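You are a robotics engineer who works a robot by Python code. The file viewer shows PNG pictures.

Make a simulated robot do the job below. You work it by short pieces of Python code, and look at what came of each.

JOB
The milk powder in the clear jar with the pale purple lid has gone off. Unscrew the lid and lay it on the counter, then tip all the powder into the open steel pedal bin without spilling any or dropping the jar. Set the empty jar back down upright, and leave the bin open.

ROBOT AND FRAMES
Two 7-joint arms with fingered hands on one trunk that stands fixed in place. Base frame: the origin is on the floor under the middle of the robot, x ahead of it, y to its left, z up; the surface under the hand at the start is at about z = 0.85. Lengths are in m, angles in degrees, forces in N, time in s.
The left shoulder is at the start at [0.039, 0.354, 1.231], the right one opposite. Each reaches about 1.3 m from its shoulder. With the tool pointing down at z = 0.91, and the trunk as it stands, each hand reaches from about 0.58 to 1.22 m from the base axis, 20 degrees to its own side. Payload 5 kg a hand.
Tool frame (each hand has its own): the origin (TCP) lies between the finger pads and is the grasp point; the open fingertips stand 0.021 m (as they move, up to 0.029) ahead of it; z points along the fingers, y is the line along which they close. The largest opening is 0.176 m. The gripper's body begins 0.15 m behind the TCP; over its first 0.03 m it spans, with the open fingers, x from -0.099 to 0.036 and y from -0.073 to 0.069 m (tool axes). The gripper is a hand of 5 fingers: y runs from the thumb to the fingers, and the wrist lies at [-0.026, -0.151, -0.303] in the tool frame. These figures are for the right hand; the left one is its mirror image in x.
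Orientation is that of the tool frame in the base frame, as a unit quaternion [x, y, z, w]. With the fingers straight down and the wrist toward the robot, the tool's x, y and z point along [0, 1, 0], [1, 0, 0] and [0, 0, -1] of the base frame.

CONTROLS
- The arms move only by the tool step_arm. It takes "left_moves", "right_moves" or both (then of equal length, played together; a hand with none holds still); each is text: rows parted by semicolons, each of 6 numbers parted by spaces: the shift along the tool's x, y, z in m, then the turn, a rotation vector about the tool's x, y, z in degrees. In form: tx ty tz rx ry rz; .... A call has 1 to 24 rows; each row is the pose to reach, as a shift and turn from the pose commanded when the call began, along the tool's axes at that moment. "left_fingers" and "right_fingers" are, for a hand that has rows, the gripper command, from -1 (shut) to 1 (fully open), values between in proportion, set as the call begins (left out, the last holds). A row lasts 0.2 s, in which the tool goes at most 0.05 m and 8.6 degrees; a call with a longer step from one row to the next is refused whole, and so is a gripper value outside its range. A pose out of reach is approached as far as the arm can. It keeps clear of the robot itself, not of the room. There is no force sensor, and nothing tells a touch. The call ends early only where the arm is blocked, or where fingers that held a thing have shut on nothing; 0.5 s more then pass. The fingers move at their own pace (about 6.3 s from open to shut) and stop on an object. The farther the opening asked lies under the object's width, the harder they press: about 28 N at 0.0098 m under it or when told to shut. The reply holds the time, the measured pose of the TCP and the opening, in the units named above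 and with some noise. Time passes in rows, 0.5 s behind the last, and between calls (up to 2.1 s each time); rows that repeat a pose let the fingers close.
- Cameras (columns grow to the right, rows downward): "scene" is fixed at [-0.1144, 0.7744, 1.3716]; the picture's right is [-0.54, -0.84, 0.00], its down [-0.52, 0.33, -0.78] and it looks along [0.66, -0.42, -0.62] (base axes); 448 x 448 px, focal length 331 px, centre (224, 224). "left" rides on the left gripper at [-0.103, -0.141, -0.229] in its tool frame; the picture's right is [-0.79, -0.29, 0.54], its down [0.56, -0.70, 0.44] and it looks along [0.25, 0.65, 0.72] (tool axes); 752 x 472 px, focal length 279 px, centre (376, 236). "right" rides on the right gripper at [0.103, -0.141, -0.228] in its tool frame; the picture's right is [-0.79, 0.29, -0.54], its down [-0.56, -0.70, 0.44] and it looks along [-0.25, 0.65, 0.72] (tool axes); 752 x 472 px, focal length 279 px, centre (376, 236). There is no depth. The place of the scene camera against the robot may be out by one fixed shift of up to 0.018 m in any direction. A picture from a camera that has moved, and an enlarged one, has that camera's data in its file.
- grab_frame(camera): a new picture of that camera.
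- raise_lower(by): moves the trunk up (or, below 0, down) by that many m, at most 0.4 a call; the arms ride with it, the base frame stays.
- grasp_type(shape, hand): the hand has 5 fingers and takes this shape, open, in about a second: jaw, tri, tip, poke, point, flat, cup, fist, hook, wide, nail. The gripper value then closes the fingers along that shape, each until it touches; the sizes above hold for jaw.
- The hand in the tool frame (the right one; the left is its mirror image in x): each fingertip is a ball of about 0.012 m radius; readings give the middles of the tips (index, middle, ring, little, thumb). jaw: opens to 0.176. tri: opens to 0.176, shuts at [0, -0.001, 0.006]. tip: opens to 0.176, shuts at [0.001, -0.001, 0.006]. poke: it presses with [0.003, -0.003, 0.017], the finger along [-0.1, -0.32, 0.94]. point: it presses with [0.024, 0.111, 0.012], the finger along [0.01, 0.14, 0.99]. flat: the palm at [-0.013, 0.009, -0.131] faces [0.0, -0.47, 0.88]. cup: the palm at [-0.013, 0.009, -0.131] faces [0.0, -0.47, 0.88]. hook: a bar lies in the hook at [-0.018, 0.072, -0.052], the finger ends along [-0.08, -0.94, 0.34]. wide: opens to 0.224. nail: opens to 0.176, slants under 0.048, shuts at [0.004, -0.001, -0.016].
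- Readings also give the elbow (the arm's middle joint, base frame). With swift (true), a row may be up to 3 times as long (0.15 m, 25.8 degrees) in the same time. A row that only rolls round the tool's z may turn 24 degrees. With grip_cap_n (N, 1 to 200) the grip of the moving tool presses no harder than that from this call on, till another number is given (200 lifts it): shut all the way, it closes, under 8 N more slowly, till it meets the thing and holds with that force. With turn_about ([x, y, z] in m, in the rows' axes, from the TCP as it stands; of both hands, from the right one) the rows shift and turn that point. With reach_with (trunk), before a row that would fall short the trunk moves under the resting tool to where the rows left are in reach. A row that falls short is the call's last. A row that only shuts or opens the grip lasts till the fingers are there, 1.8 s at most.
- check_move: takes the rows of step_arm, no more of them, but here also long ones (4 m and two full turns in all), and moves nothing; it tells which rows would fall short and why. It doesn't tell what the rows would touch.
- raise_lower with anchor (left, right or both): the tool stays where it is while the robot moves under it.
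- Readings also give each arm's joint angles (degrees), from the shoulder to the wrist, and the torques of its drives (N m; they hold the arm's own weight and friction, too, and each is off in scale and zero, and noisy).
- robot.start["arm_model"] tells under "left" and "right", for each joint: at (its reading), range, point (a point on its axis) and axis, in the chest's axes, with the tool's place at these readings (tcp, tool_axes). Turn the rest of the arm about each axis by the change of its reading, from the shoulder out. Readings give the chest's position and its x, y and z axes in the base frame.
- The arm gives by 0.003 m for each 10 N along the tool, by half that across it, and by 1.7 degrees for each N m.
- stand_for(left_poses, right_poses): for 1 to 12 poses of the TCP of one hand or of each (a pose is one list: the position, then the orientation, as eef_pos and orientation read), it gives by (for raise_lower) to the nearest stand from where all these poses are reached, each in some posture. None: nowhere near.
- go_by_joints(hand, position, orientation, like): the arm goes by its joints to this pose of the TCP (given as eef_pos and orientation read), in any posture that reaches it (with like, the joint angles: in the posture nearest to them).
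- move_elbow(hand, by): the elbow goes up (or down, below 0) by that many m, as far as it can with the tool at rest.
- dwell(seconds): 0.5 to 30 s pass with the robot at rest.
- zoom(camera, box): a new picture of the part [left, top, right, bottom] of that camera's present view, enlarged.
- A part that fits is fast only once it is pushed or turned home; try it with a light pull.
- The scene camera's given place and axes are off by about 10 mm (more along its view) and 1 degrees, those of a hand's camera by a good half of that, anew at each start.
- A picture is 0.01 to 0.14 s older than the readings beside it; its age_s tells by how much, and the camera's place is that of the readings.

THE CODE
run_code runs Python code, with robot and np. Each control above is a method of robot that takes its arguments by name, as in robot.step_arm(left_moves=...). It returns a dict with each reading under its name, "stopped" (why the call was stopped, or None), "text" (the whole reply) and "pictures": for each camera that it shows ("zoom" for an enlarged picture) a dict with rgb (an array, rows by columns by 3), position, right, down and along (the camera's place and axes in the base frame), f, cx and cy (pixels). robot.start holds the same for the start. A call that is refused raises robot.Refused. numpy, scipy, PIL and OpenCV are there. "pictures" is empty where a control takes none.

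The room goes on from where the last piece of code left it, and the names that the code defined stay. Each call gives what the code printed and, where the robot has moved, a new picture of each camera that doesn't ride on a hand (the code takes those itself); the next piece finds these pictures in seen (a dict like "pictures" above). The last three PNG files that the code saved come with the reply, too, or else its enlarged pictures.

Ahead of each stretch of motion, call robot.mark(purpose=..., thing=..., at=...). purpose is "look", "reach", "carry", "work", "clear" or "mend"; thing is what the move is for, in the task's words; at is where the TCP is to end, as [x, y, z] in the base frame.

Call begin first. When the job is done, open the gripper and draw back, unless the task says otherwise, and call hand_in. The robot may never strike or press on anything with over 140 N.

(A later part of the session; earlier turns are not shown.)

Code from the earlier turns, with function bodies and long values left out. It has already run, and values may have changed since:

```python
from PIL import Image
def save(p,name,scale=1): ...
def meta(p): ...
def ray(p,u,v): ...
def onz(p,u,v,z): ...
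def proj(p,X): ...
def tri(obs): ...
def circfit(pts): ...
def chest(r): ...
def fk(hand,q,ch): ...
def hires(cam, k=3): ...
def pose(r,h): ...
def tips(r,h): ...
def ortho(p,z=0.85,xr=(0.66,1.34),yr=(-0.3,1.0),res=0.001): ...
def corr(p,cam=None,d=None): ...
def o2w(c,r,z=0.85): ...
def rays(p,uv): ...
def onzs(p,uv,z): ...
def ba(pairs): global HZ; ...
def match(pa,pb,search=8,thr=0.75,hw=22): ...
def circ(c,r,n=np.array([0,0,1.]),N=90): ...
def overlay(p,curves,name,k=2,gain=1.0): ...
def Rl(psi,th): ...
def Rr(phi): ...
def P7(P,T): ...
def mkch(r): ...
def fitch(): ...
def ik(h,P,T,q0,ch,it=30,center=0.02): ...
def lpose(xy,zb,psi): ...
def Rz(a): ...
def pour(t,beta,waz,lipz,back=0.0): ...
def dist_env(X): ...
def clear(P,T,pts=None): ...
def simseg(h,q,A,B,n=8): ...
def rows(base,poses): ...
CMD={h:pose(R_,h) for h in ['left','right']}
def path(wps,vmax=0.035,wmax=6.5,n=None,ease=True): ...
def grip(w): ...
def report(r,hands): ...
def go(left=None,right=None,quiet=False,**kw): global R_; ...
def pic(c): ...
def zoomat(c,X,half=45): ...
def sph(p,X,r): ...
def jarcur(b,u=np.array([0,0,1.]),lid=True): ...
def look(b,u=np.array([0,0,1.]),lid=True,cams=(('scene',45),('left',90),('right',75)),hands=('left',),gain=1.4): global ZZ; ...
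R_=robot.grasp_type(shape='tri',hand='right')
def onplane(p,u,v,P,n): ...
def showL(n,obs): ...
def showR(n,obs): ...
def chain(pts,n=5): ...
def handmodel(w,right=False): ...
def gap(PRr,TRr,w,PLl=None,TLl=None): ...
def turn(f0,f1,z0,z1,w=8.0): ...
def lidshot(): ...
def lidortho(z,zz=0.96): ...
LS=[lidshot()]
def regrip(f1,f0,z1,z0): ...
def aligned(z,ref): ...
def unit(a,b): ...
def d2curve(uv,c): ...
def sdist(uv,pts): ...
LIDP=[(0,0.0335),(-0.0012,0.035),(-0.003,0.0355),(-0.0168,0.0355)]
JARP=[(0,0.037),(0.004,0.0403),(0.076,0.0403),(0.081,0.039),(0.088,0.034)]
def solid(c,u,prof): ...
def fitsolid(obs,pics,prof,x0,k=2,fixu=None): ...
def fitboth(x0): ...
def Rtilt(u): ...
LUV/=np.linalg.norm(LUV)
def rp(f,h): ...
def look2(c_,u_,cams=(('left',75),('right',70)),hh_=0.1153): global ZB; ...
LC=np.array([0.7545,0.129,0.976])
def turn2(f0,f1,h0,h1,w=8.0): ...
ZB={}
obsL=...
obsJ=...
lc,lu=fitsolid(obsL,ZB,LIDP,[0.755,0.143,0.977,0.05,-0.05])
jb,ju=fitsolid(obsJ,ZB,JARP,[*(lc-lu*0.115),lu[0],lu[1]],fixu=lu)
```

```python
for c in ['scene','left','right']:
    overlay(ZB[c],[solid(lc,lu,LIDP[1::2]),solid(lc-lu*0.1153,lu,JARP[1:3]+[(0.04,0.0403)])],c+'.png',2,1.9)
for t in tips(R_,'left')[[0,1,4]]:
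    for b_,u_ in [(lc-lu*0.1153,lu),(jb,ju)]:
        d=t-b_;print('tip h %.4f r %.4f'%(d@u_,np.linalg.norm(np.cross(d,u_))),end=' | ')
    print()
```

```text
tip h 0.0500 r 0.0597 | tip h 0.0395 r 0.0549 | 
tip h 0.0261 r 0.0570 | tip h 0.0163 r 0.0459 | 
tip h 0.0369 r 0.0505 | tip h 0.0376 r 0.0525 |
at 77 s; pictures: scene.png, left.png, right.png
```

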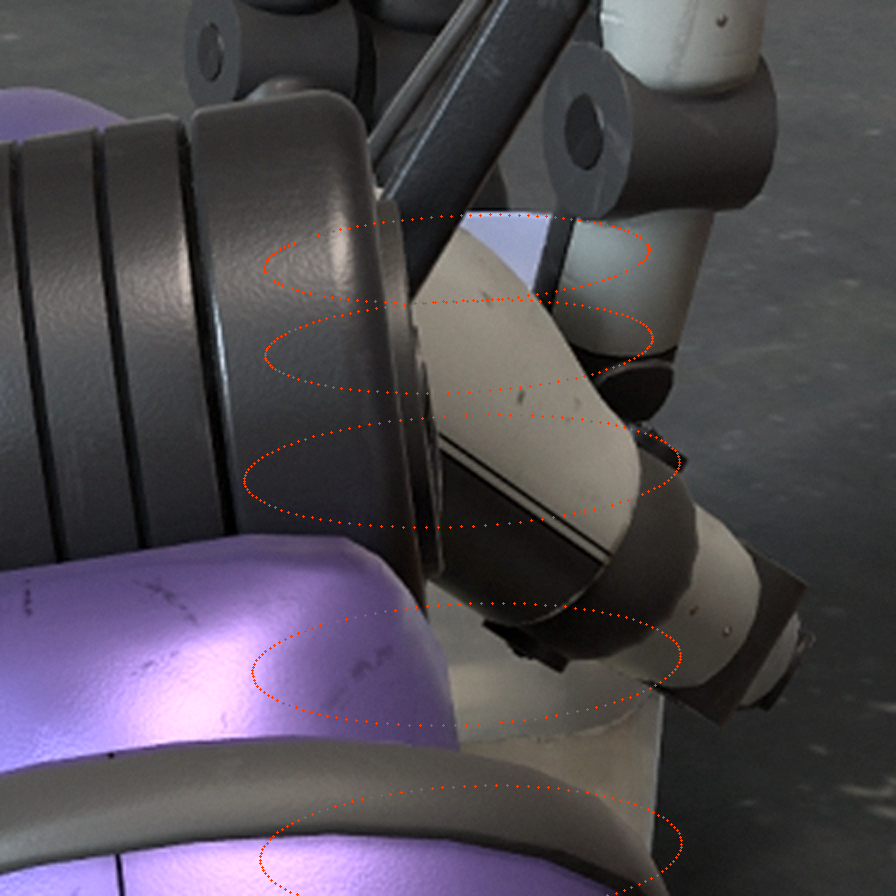

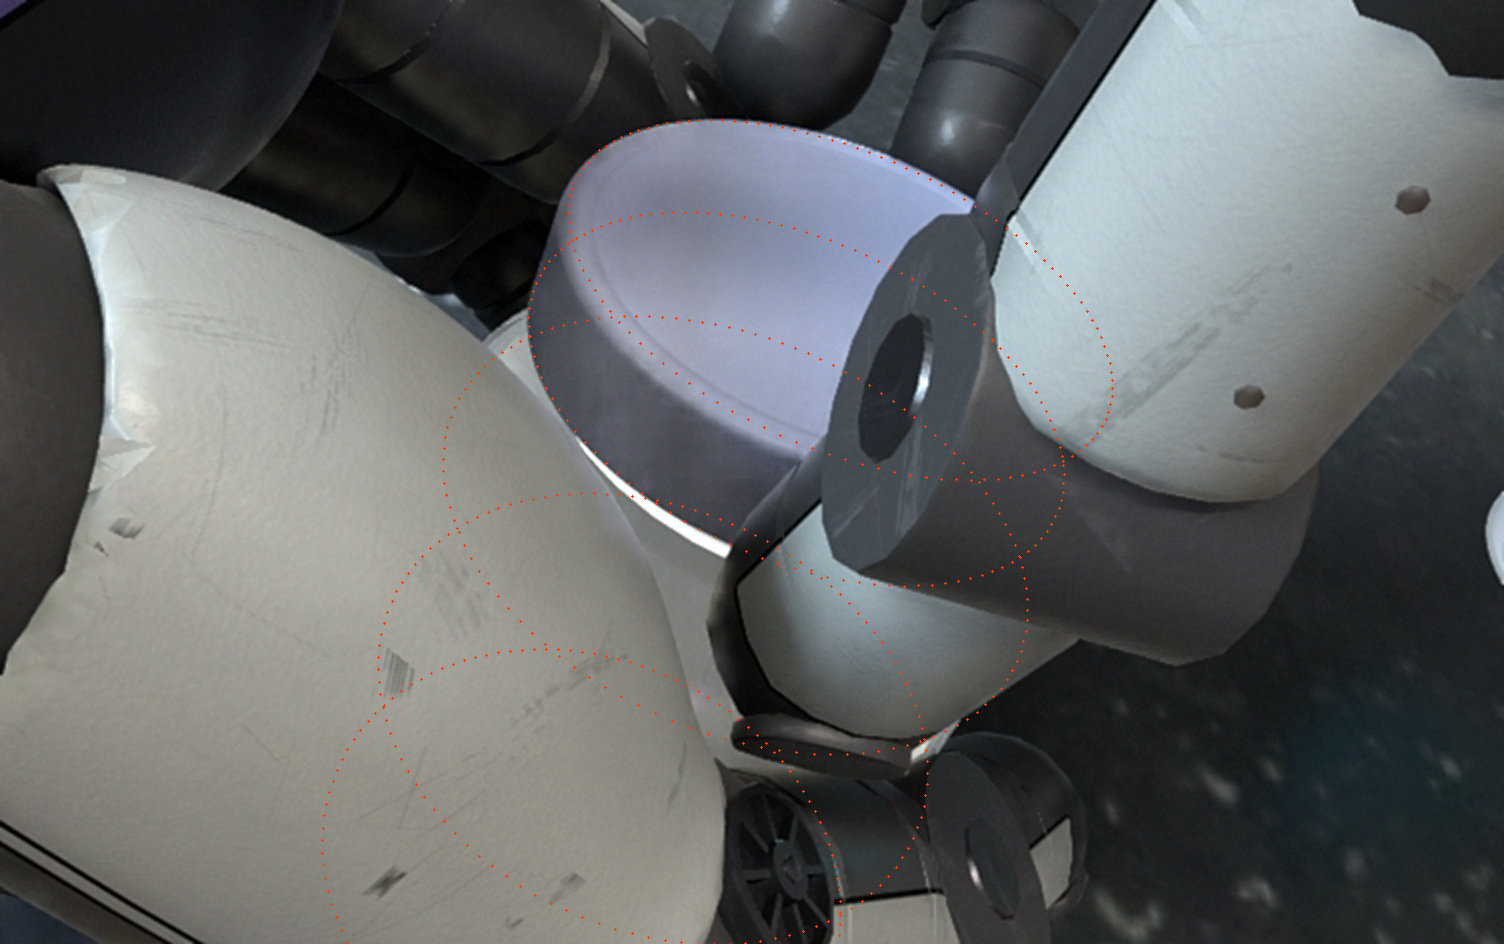

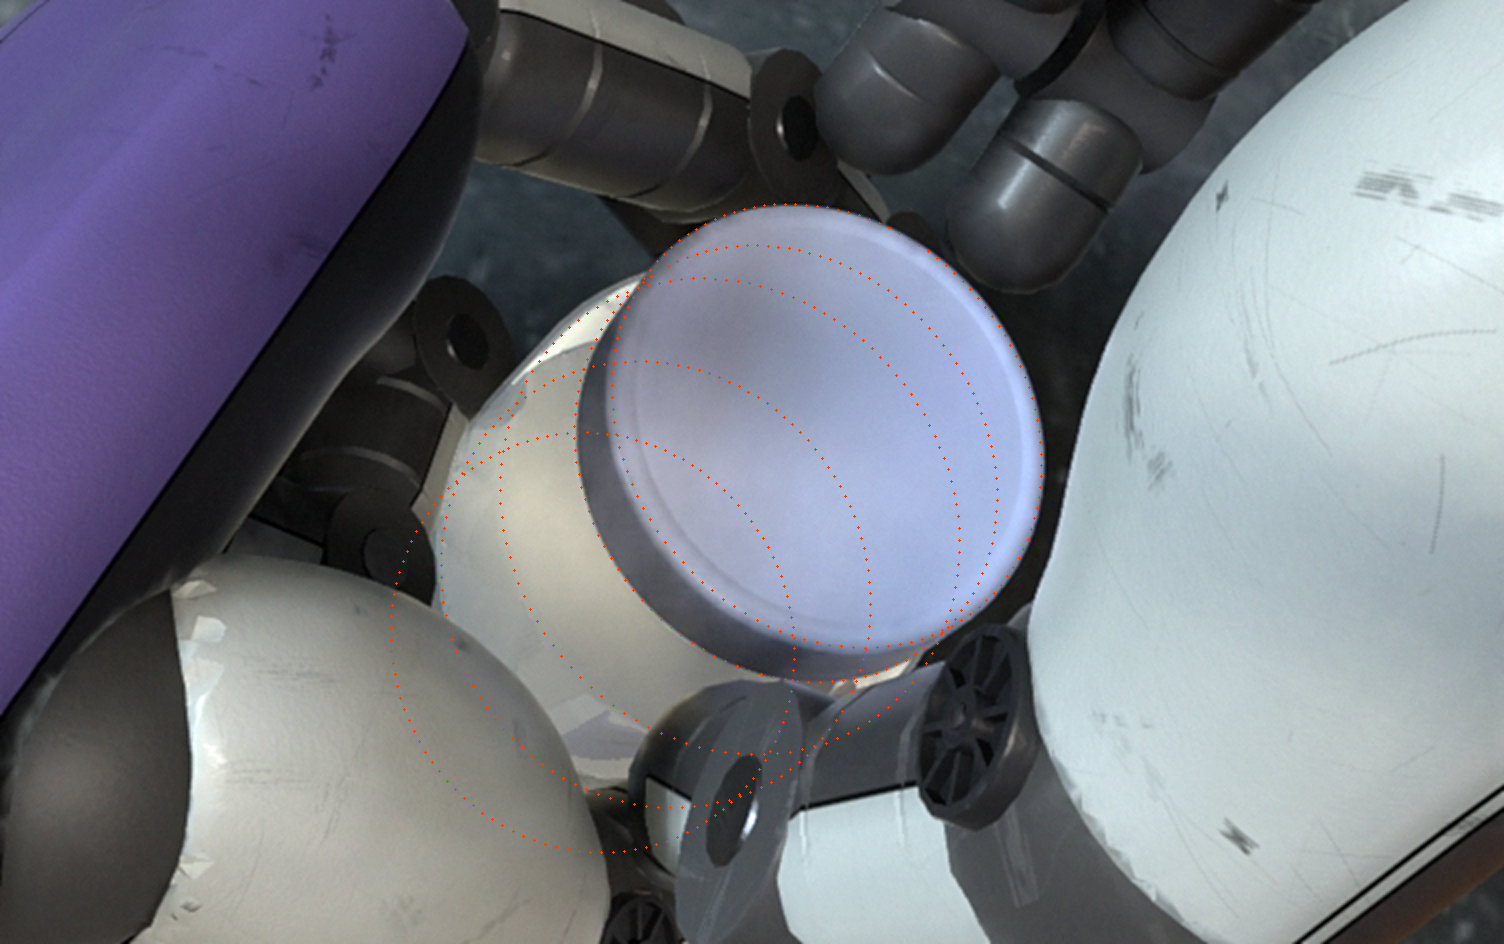

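```python
overlay(LS[5],[],'a.png',2,1.8);overlay(LS[4],[],'b.png',2,1.8)
z=zoomat('scene',[0.74,0.115,0.89],14);overlay(z,[],'c.png',2,2.5);ZS=z
```

```text
at 77 s; pictures: a.png, b.png, c.png
```

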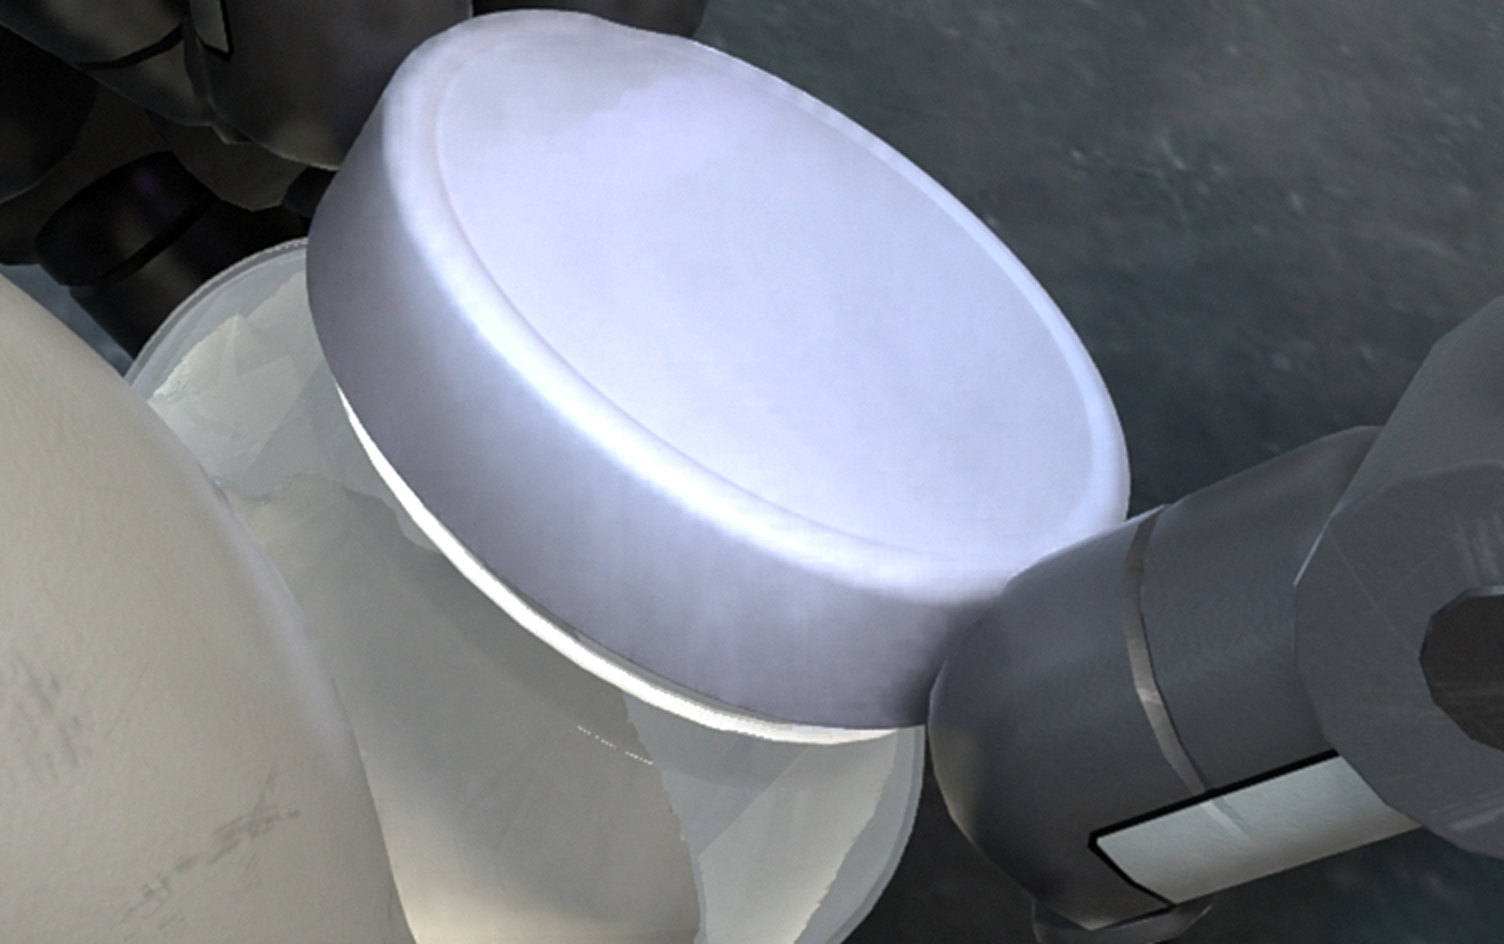

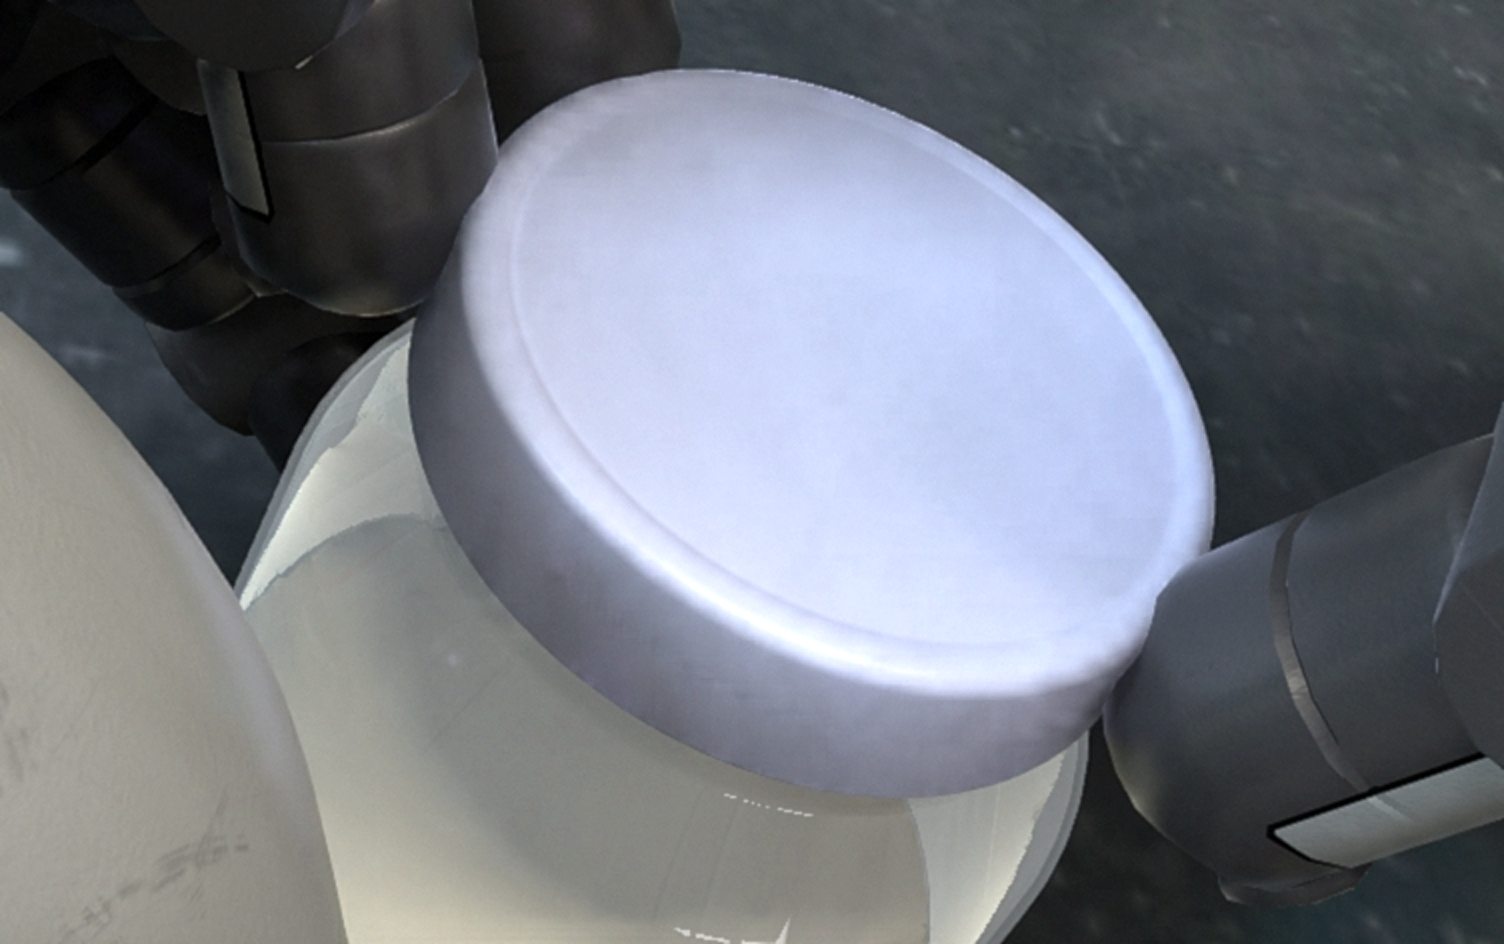

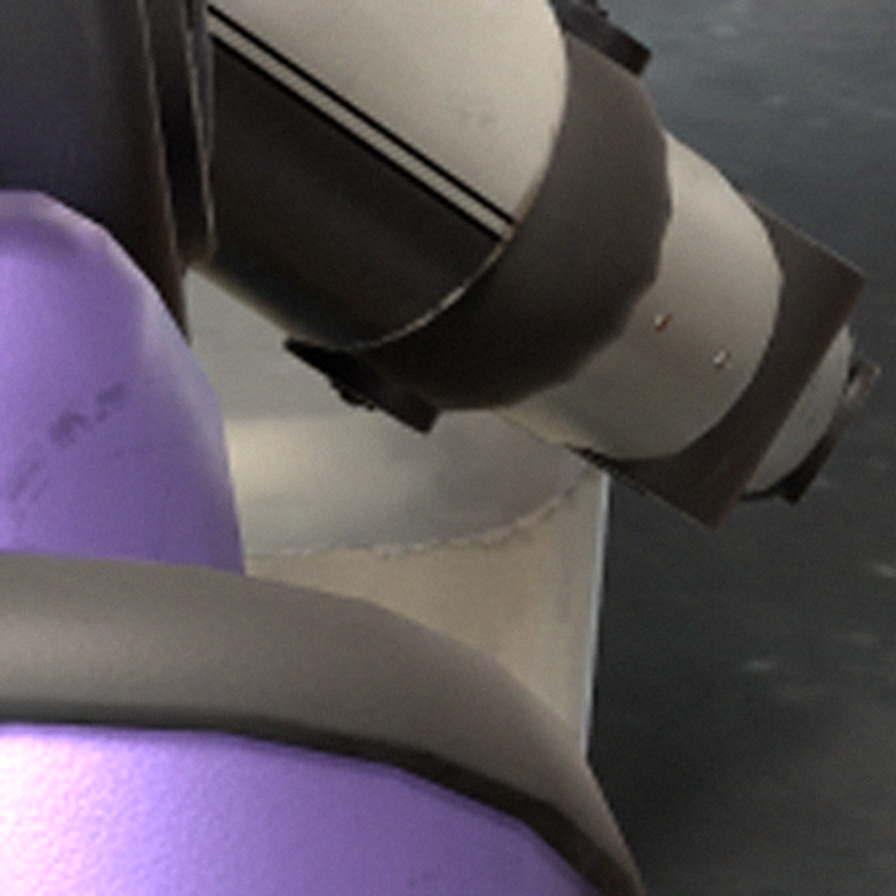

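```python
o5={'left':[(540,9),(460,22),(400,66),(350,155),(307,260),(330,372),(420,500),(560,620),(700,692),(850,728),(1130,470),(1095,360),(980,217),(800,88)]}
o4={'left':[(720,69),(600,85),(520,125),(440,272),(408,380),(435,500),(520,622),(660,732),(800,785),(920,798),(1030,778),(1100,712),(1215,500),(1180,370),(1050,210),(880,107)]}
ring=np.array([(345,412),(400,503),(500,608),(600,678),(700,724),(800,744),(870,739)])/2
sh5=np.array([(135,362),(180,305),(240,260),(290,241),(922,770),(905,850),(860,922)])/2
sh4=np.array([(240,572),(280,482),(320,402),(380,341),(1087,770),(1065,855),(1020,922)])/2
for k,o,sh in [(4,o4,sh4),(5,o5,sh5)]:
    c_,u_=fitsolid(o,{'left':LS[k]},LIDP,[0.753,0.12,0.97,0.05,-0.05])
    p=corr(LS[k])
    for hh_ in [0.111,0.113,0.115,0.117,0.119]:
        print('  ',hh_,sdist(sh,proj(p,solid(c_-u_*hh_,u_,JARP))).round(1))
best=[]
for rr in np.arange(0.031,0.036,0.0005):
    for dh in np.arange(0.017,0.026,0.00025):
        d=sdist(ring,proj(p,circ(c_-u_*dh,rr,u_,200)));best.append((np.abs(d).max(),rr,dh,d.round(1)))
best.sort(key=lambda x:x[0]);print(best[:3])
```

```text
[0.7522 0.1122 0.9683] [-0.008 -0.009  1.   ] tilt 0.7 res 2.4
   0.111 [-2.  -2.  -0.1  5.   1.7 -4.1 -7.1]
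   0.113 [-2.  -2.  -0.7  2.4 -1.4 -5.7 -7.1]
   0.115 [-2.  -2.  -1.8 -0.3 -4.8 -7.6 -7.1]
   0.117 [-2.  -2.  -3.4 -3.3 -8.5 -9.9 -7.1]
   0.119 [ -2.   -2.   -5.3  -6.7 -12.6 -12.6  -7.4]
[0.7516 0.1216 0.9745] [ 0.122 -0.165  0.979] tilt 11.8 res 0.8
   0.111 [-15.4 -10.6  -5.4   0.5  26.1  14.4   8.7]
   0.113 [-15.4 -12.7  -8.8  -5.1  23.1  14.3   8.7]
   0.115 [-15.4 -15.4 -12.9 -11.1  19.4  13.    8.7]
   0.117 [-15.7 -18.2 -17.6 -17.2  14.8  10.5   8.7]
   0.119 [-16.7 -20.9 -22.7 -23.4   9.5   7.6   8.7]
[(np.float64(4.077751056368309), np.float64(0.032), np.float64(0.022000000000000006), array([ 4.1,  3.7,  1.2, -1. , -2.9, -3.4, -3.4])), (np.float64(4.303561757477424), np.float64(0.0325), np.float64(0.021500000000000005), array([ 4.3,  3.3,  0.5, -1.7, -3.3, -3.2, -2.3])), (np.float64(4.460065912597917), np.float64(0.032), np.float64(0.021750000000000005), array([ 3. ,  2.4, -0.2, -2.4, -4.2, -4.5, -4.2]))]
at 77 s; pictures: none, as the robot has not moved
```

```python
LC=np.array([0.7555,0.1403,0.976]);ul=unit(0.14,-0.025);uj=unit(0.097,-0.088)
A1=(LC-0.002*ul,Rtilt(ul)@Rr(-17));A2=(LC-0.0015*uj,Rtilt(uj)@Rr(-31))
print(gap(*A1,0.075),gap(*A2,0.062))
go(right=path([CMD['right'],A1],n=3,ease=False),right_fingers=grip(0.074),quiet=True)
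go(right=[A1]*3,right_fingers=-1,grip_cap_n=20);report(R_,['left'])
assert 0.055<R_['right_width']<0.07
go(right=path([A1,A2],n=4,ease=False));report(R_,['left'])
look2(LC-np.array([0.001,0.001,0]),uj)
```

```text
(2, [-0.01, 0.07, -0.06], [0.02, 0.05, 0.01]) (5, [0.0, -0.06, -0.14], [-0.0, -0.06, -0.02])
t 80.6 stopped None chest [0.0361, 0.0009, 1.2334]
right [0.755  0.1393 0.9785] err mm [-0.2 -1.   4.5] deg [ 0.1 -0.6 -0.2] w 0.0645
  q [104.7, -1.8, -94.1, 81.2, 71.3, -92.9, 99.4] el [0.5315, -0.3016, 1.3218] tq [68.48, 7.23, 29.38, -3.19, -2.99, 0.67, -0.11]
  tips [[0.0142, 0.0444, 0.0058], [-0.0167, 0.0431, 0.0065], [-0.0442, -0.011, -0.1116], [-0.0637, -0.0101, -0.1215], [-0.0003, -0.0446, 0.0042]]
["right joints allow a turn about the tool's z of: [50.0, -150.0]"]
t 80.6 stopped None chest [0.0361, 0.0009, 1.2334]
left [0.7568 0.1081 0.8964] err mm [ 1.8  0.7 -1.1] deg [-0.4  0.2  0.4] w 0.0474
  q [20.0, 16.0, -12.6, 120.9, 36.4, -68.0, 57.2] el [0.2036, 0.4803, 0.779] tq [36.9, -1.54, 8.68, 38.33, 0.22, 6.63, -0.47]
  tips [[-0.014, 0.0275, 0.0051], [0.0145, 0.0344, 0.0065], [0.0439, -0.0054, -0.1143], [0.0659, -0.01, -0.1227], [-0.009, -0.0354, 0.0032]]
["right joints allow a turn about the tool's z of: [50.0, -150.0]"]
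t 81.8 stopped None chest [0.0367, 0.0003, 1.2345]
right [0.7538 0.1386 0.9756] err mm [-1.6 -1.8  1.1] deg [ 0.4 -0.5 -0.2] w 0.0631
  q [103.9, -3.4, -93.4, 80.0, 71.3, -98.1, 113.3] el [0.5262, -0.288, 1.3165] tq [70.48, 5.99, 30.59, -4.56, -3.36, 0.2, -0.45]
  tips [[0.0148, 0.0426, 0.0058], [-0.0167, 0.0431, 0.0065], [-0.044, -0.0085, -0.1142], [-0.0653, -0.0091, -0.1231], [0.0009, -0.0451, 0.0056]]
["right joints allow a turn about the tool's z of: [50.0, -170.0]"]
t 81.8 stopped None chest [0.0367, 0.0003, 1.2345]
left [0.7574 0.1091 0.8973] err mm [ 2.4  1.7 -0.2] deg [-0.4 -0.   0. ] w 0.0473
  q [20.1, 16.1, -12.6, 120.9, 36.6, -68.1, 57.1] el [0.2046, 0.486, 0.7825] tq [35.29, -2.84, 7.77, 36.18, 0.13, 6.12, -0.43]
  tips [[-0.0134, 0.0267, 0.005], [0.0145, 0.0344, 0.0065], [0.0439, -0.0054, -0.1143], [0.0659, -0.01, -0.1227], [-0.0071, -0.0353, 0.0038]]
["right joints allow a turn about the tool's z of: [50.0, -170.0]"]
at 82 s; pictures: scene, left.png, right.png
```

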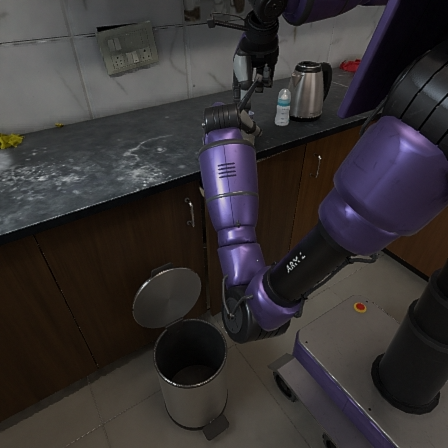

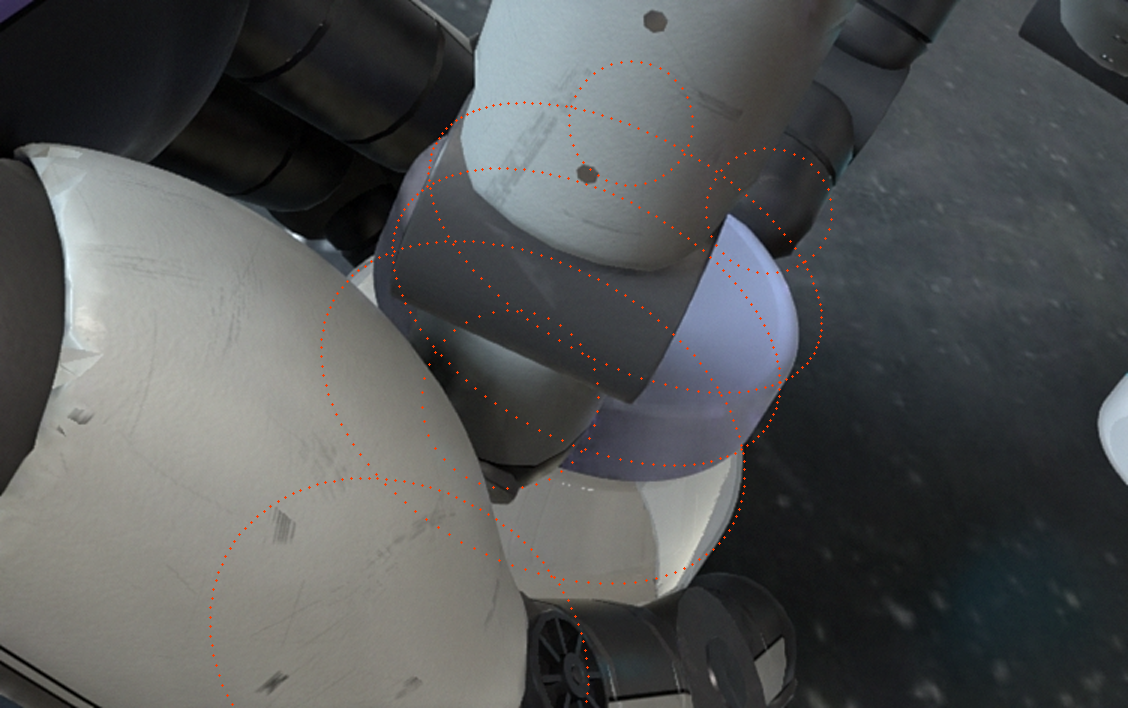

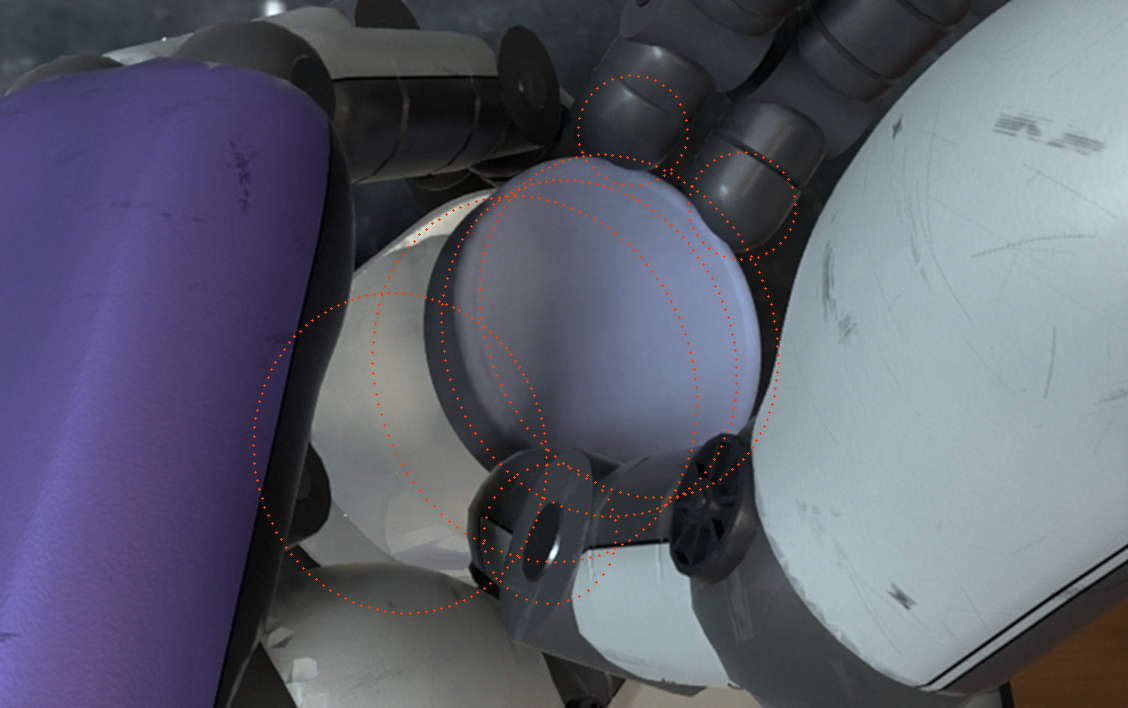

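```python
obsL={'left':[(728,214),(775,265),(798,330),(785,385),(735,450),(650,481),(580,473),(375,270),(400,195)],'right':[(585,157),(510,180),(445,245),(424,320),(445,410),(480,460),(760,350),(745,265)]}
obsJ={'left':[(350,277),(368,260),(742,480),(730,530),(700,572)],'right':[(480,192),(430,213),(370,260)]}
lc,lu=fitsolid(obsL,ZB,LIDP,[0.753,0.141,0.972,0.1,-0.08],k=1.5)
jb,ju=fitsolid(obsJ,ZB,JARP,[*(lc-lu*0.112),lu[0],lu[1]],k=1.5,fixu=lu);print((lc-jb)@ju)
before=zoomat('left',[0.753,0.14,0.95],60)
robot.mark(purpose='work',thing='the pale purple lid',at=(A2[0]+0.007*uj).round(3).tolist())
go(right=[(A2[0]+d*uj,A2[1]) for d in (0.002,0.0045,0.007)]);report(R_,['left'])
after=zoomat('left',[0.753,0.14,0.95],60)
Image.fromarray(np.hstack([aligned(z,before) for z in (before,after)])).save('b.png')
look2(LC-np.array([0.001,0.001,0]),uj,cams=(('right',70),('scene',25)))
```

```text
[0.7559 0.1406 0.9698] [ 0.094 -0.065  0.993] tilt 6.5 res 4.6
[0.7485 0.1484 0.8598] [ 0.061 -0.09   0.994] tilt 6.3 res 3.7
0.11049791322932498
t 83.0 stopped None chest [0.0368, 0.0001, 1.2345]
right [0.7548 0.1381 0.9798] err mm [-1.2 -1.7 -1.7] deg [ 0.  -0.  -0.1] w 0.0626
  q [104.1, -3.6, -93.1, 79.4, 71.6, -98.5, 112.6] el [0.5268, -0.2866, 1.3175] tq [71.62, 7.1, 31.69, -4.19, -4.07, 0.16, 0.11]
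  tips [[0.0148, 0.0426, 0.0058], [-0.0167, 0.0431, 0.0065], [-0.044, -0.0085, -0.1142], [-0.0653, -0.0091, -0.1231], [0.0009, -0.0451, 0.0056]]
["right joints allow a turn about the tool's z of: [50.0, -170.0]"]
t 83.0 stopped None chest [0.0368, 0.0001, 1.2345]
left [0.7569 0.1082 0.8986] err mm [1.9 0.8 1.1] deg [-0.3 -0.   0.2] w 0.0473
  q [20.2, 16.1, -12.6, 121.0, 36.5, -68.2, 57.2] el [0.2061, 0.4849, 0.7792] tq [33.59, 0.83, 6.36, 33.76, -0.28, 5.1, -0.66]
  tips [[-0.0134, 0.0267, 0.005], [0.0145, 0.0344, 0.0065], [0.0439, -0.0054, -0.1143], [0.0659, -0.01, -0.1227], [-0.0071, -0.0353, 0.0038]]
["right joints allow a turn about the tool's z of: [50.0, -170.0]"]
at 83 s; pictures: scene, b.png, right.png, scene.png
```

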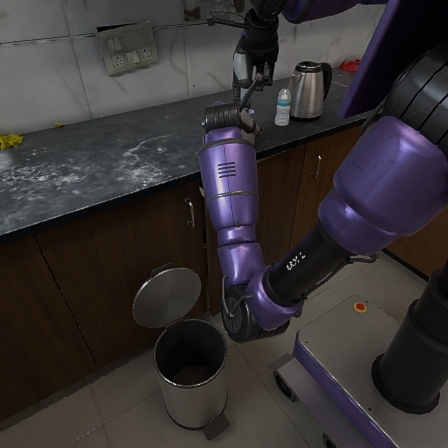

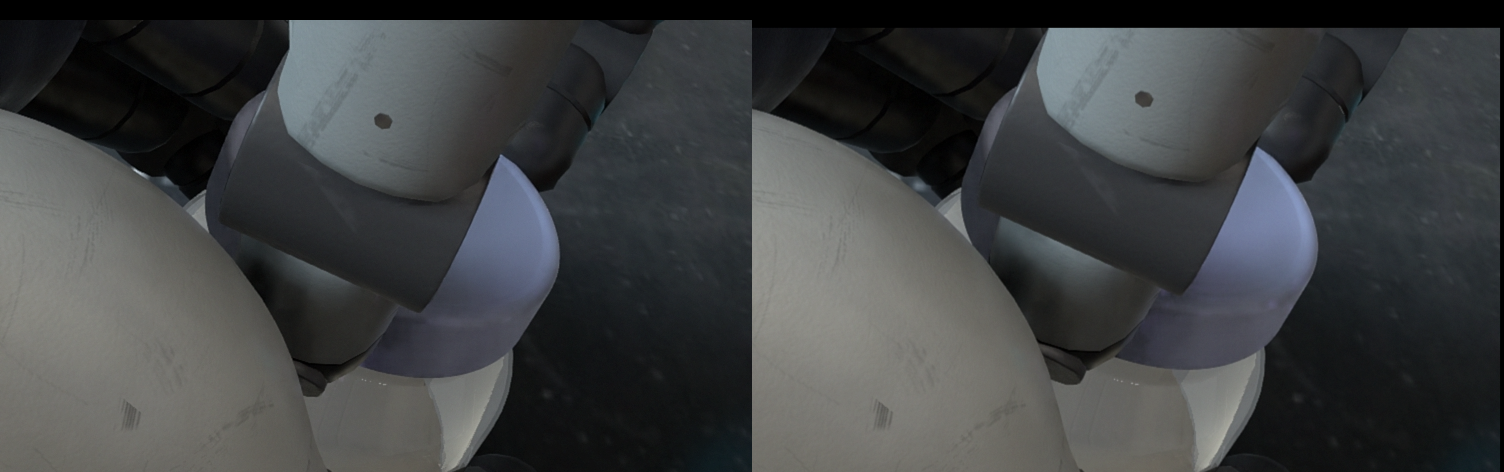

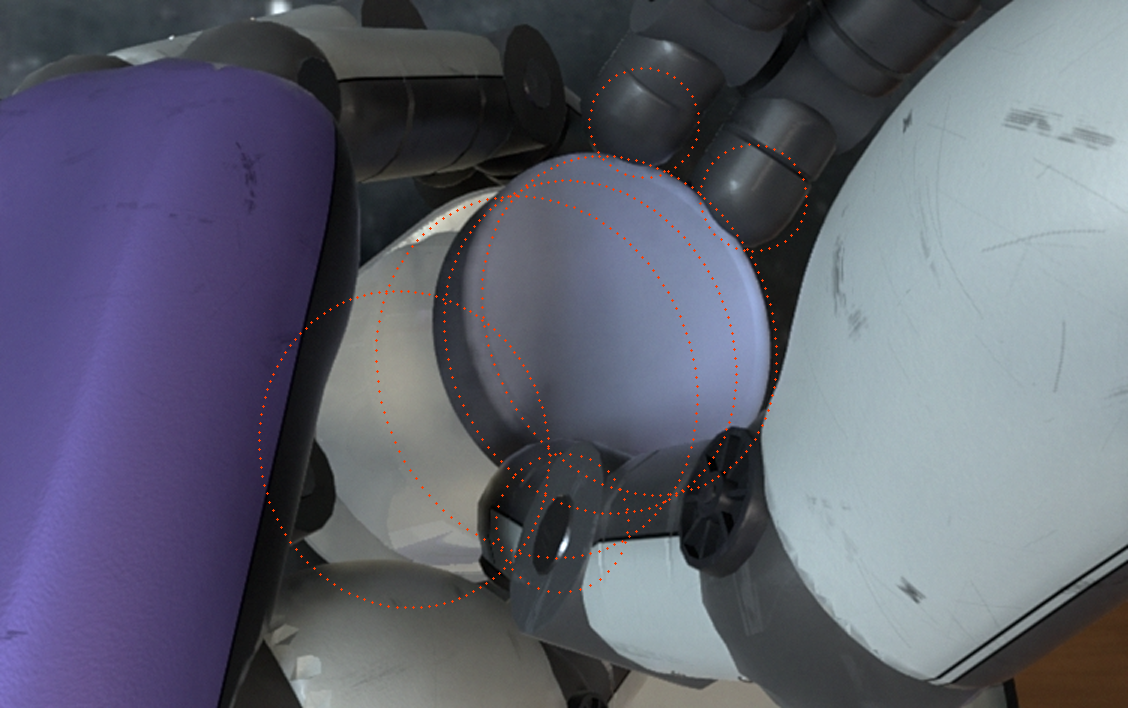

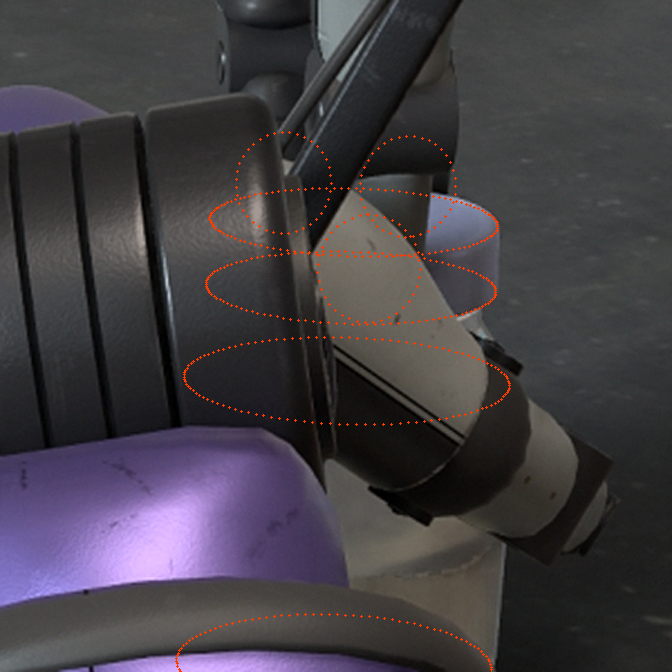

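```python
robot.mark(purpose='work',thing='the pale purple lid',at=(A2[0]+0.018*uj).round(3).tolist())
go(right=[(A2[0]+d*uj,A2[1]) for d in (0.009,0.012,0.015,0.017)]);report(R_,['left'])
after2=zoomat('left',[0.753,0.14,0.95],60)
Image.fromarray(np.hstack([aligned(z,before) for z in (after,after2)])).save('b.png')
look2(LC+0.007*uj,uj,cams=(('right',70),('scene',25)))
```

```text
t 84.2 stopped None chest [0.0378, 0.0, 1.2309]
right [0.7558 0.1388 0.9926] err mm [-1.2 -0.1  1.2] deg [ 0.4 -0.1 -0.1] w 0.0629
  q [105.7, -3.5, -93.2, 79.1, 73.1, -98.4, 112.2] el [0.5265, -0.2905, 1.3225] tq [70.61, 10.89, 31.16, -7.01, -3.43, -0.9, -0.45]
  tips [[0.0148, 0.0426, 0.0058], [-0.0148, 0.0421, 0.0076], [-0.044, -0.0085, -0.1142], [-0.0653, -0.0091, -0.1231], [0.0009, -0.0451, 0.0056]]
["right joints allow a turn about the tool's z of: [50.0, -170.0]"]
t 84.2 stopped None chest [0.0378, 0.0, 1.2309]
left [0.7568 0.1069 0.8969] err mm [ 1.8 -0.5 -0.6] deg [-0.1  0.1  0.3] w 0.0473
  q [20.6, 16.1, -12.8, 121.2, 36.1, -68.9, 57.5] el [0.2092, 0.4833, 0.7798] tq [35.24, 2.97, 8.8, 33.71, -0.66, 5.45, -0.58]
  tips [[-0.0134, 0.0267, 0.005], [0.0145, 0.0344, 0.0065], [0.0439, -0.0054, -0.1143], [0.0659, -0.01, -0.1227], [-0.0071, -0.0353, 0.0038]]
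["right joints allow a turn about the tool's z of: [50.0, -170.0]"]
at 84 s; pictures: scene, b.png, right.png, scene.png
```

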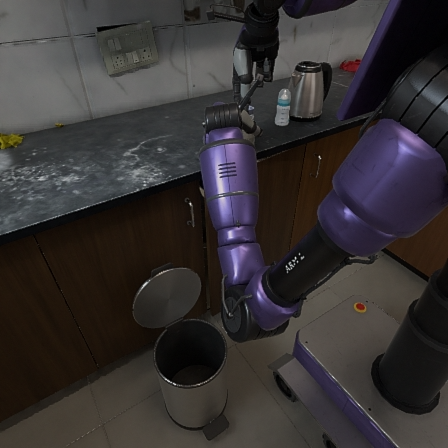

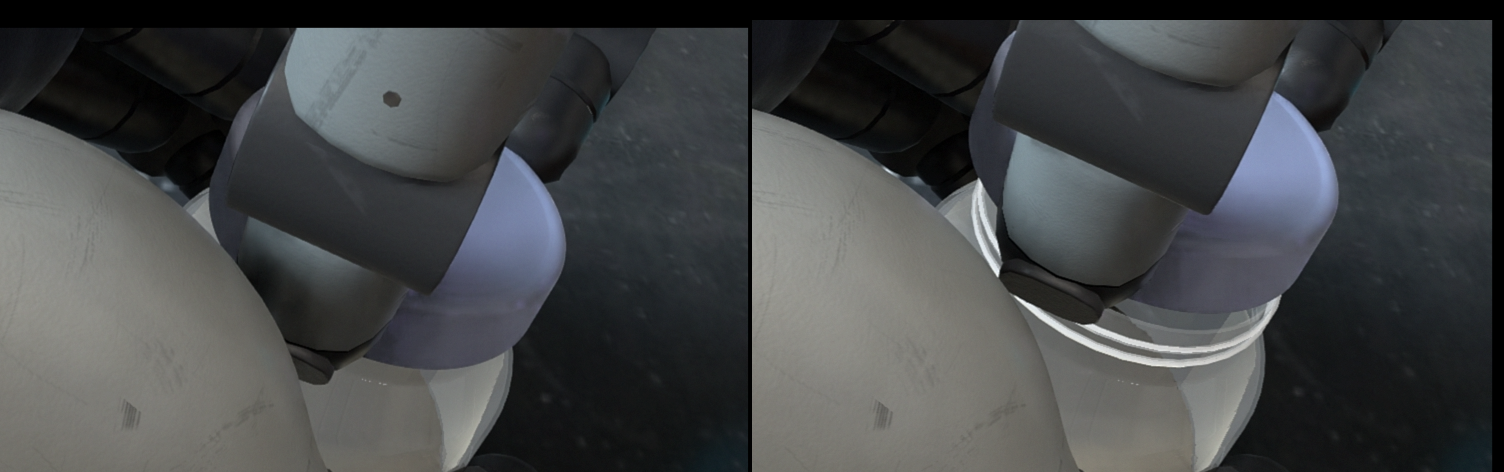

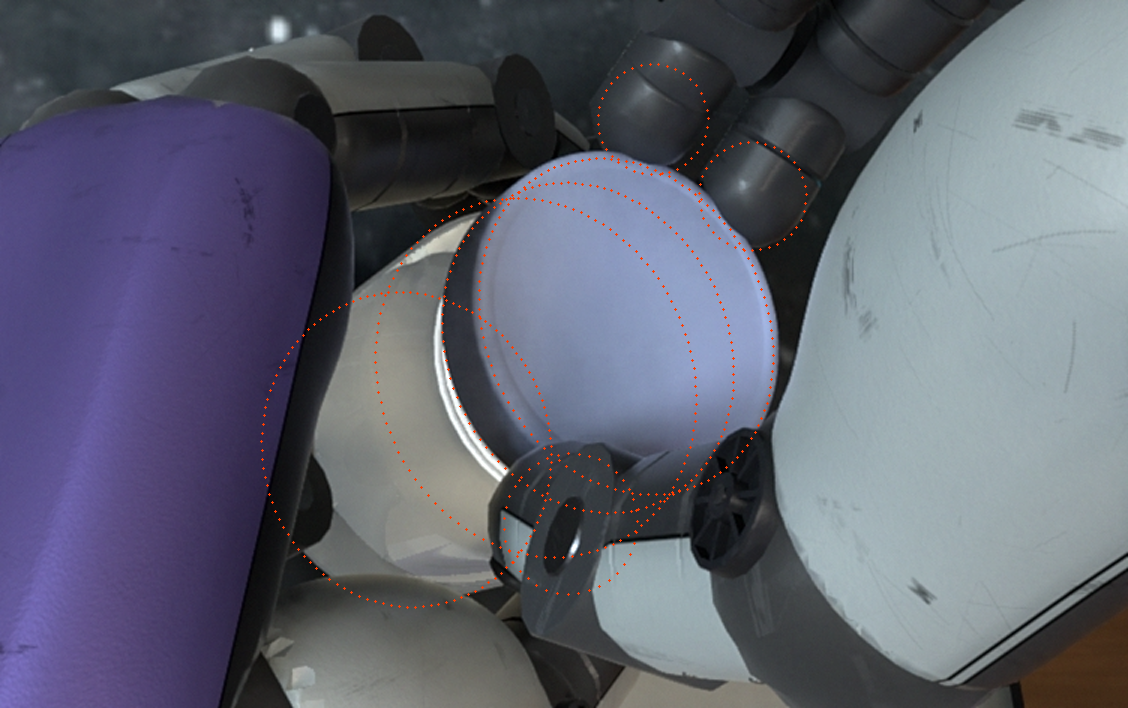

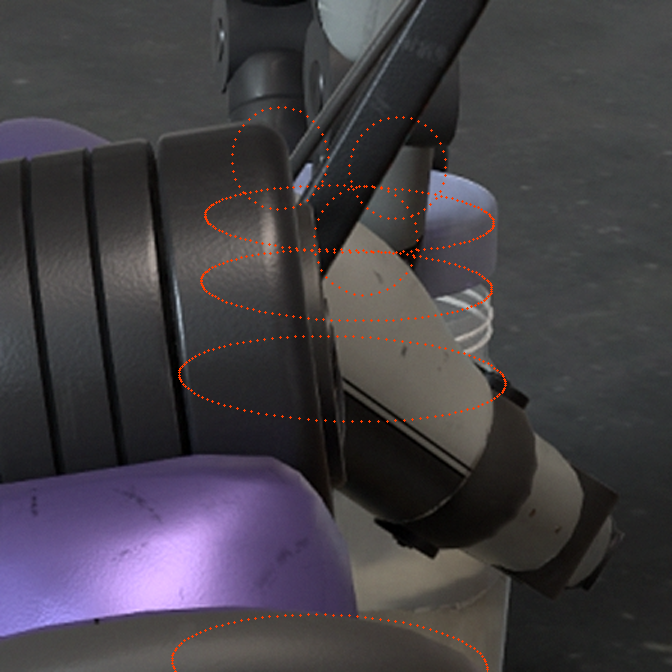

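```python
PL,TL=pose(R_,'left')
LP=np.array([0.94,0.10])
ps=path([CMD['right'],(A2[0]+0.045*uj+np.array([0.008,-0.003,0]),A2[1]),(np.array([0.87,0.11,1.02]),Rr(0)),(np.array([0.935,0.10,0.96]),Rr(22)),(np.array([*LP,0.895]),Rr(25))],vmax=0.022,wmax=6)
print(len(ps),[gap(*p,0.062)[0] for p in ps]);c=robot.check_move(right_moves=rows(CMD['right'],ps+[(np.array([*LP,0.87]),Rr(25))]))['text'];print(c)
assert c.startswith('every') and min(gap(*p,0.062)[0] for p in ps)>4
robot.mark(purpose='carry',thing='the pale purple lid',at=[0.94,0.10,0.876])
go(right=ps)
ZB={}
for c,hf in [('scene',22),('left',45),('right',60)]:
    ZB[c]=zoomat(c,[*LP,0.88],hf);overlay(ZB[c],[solid(pose(R_,'right')[0]-[0,0,0.007],unit(0,0),LIDP[1::2])],c+'.png',2,1.5)
```

```text
17 [19, 29, 43, 49, 53, 53, 55, 58, 60, 62, 64, 67, 68, 62, 55, 50, 48]
every row is in reach
right fingertips at the last pose, as now bent (base frame): [[0.972, 0.13, 0.865], [0.983, 0.103, 0.864], [0.95, 0.055, 0.985], [0.958, 0.035, 0.994], [0.898, 0.081, 0.866]]
t 88.0 stopped None chest [0.0363, -0.0013, 1.2349]
right [0.9386 0.0968 0.8964] err mm [-1.4 -3.2  1.4] deg [ 0.3 -0.  -0.3] w 0.0628
  q [95.5, 6.5, -95.0, 67.4, 67.4, -56.8, 44.6] el [0.5382, -0.3756, 1.2397] tq [81.94, 3.7, 33.86, 0.01, -2.92, 4.11, -0.38]
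  tips [[0.0148, 0.0426, 0.0058], [-0.0148, 0.0421, 0.0076], [-0.044, -0.0085, -0.1142], [-0.0653, -0.0091, -0.1231], [0.0, -0.0449, 0.0047]]
["right joints allow a turn about the tool's z of: [70.0, -60.0]"]
at 88 s; pictures: scene, scene.png, left.png, right.png
```

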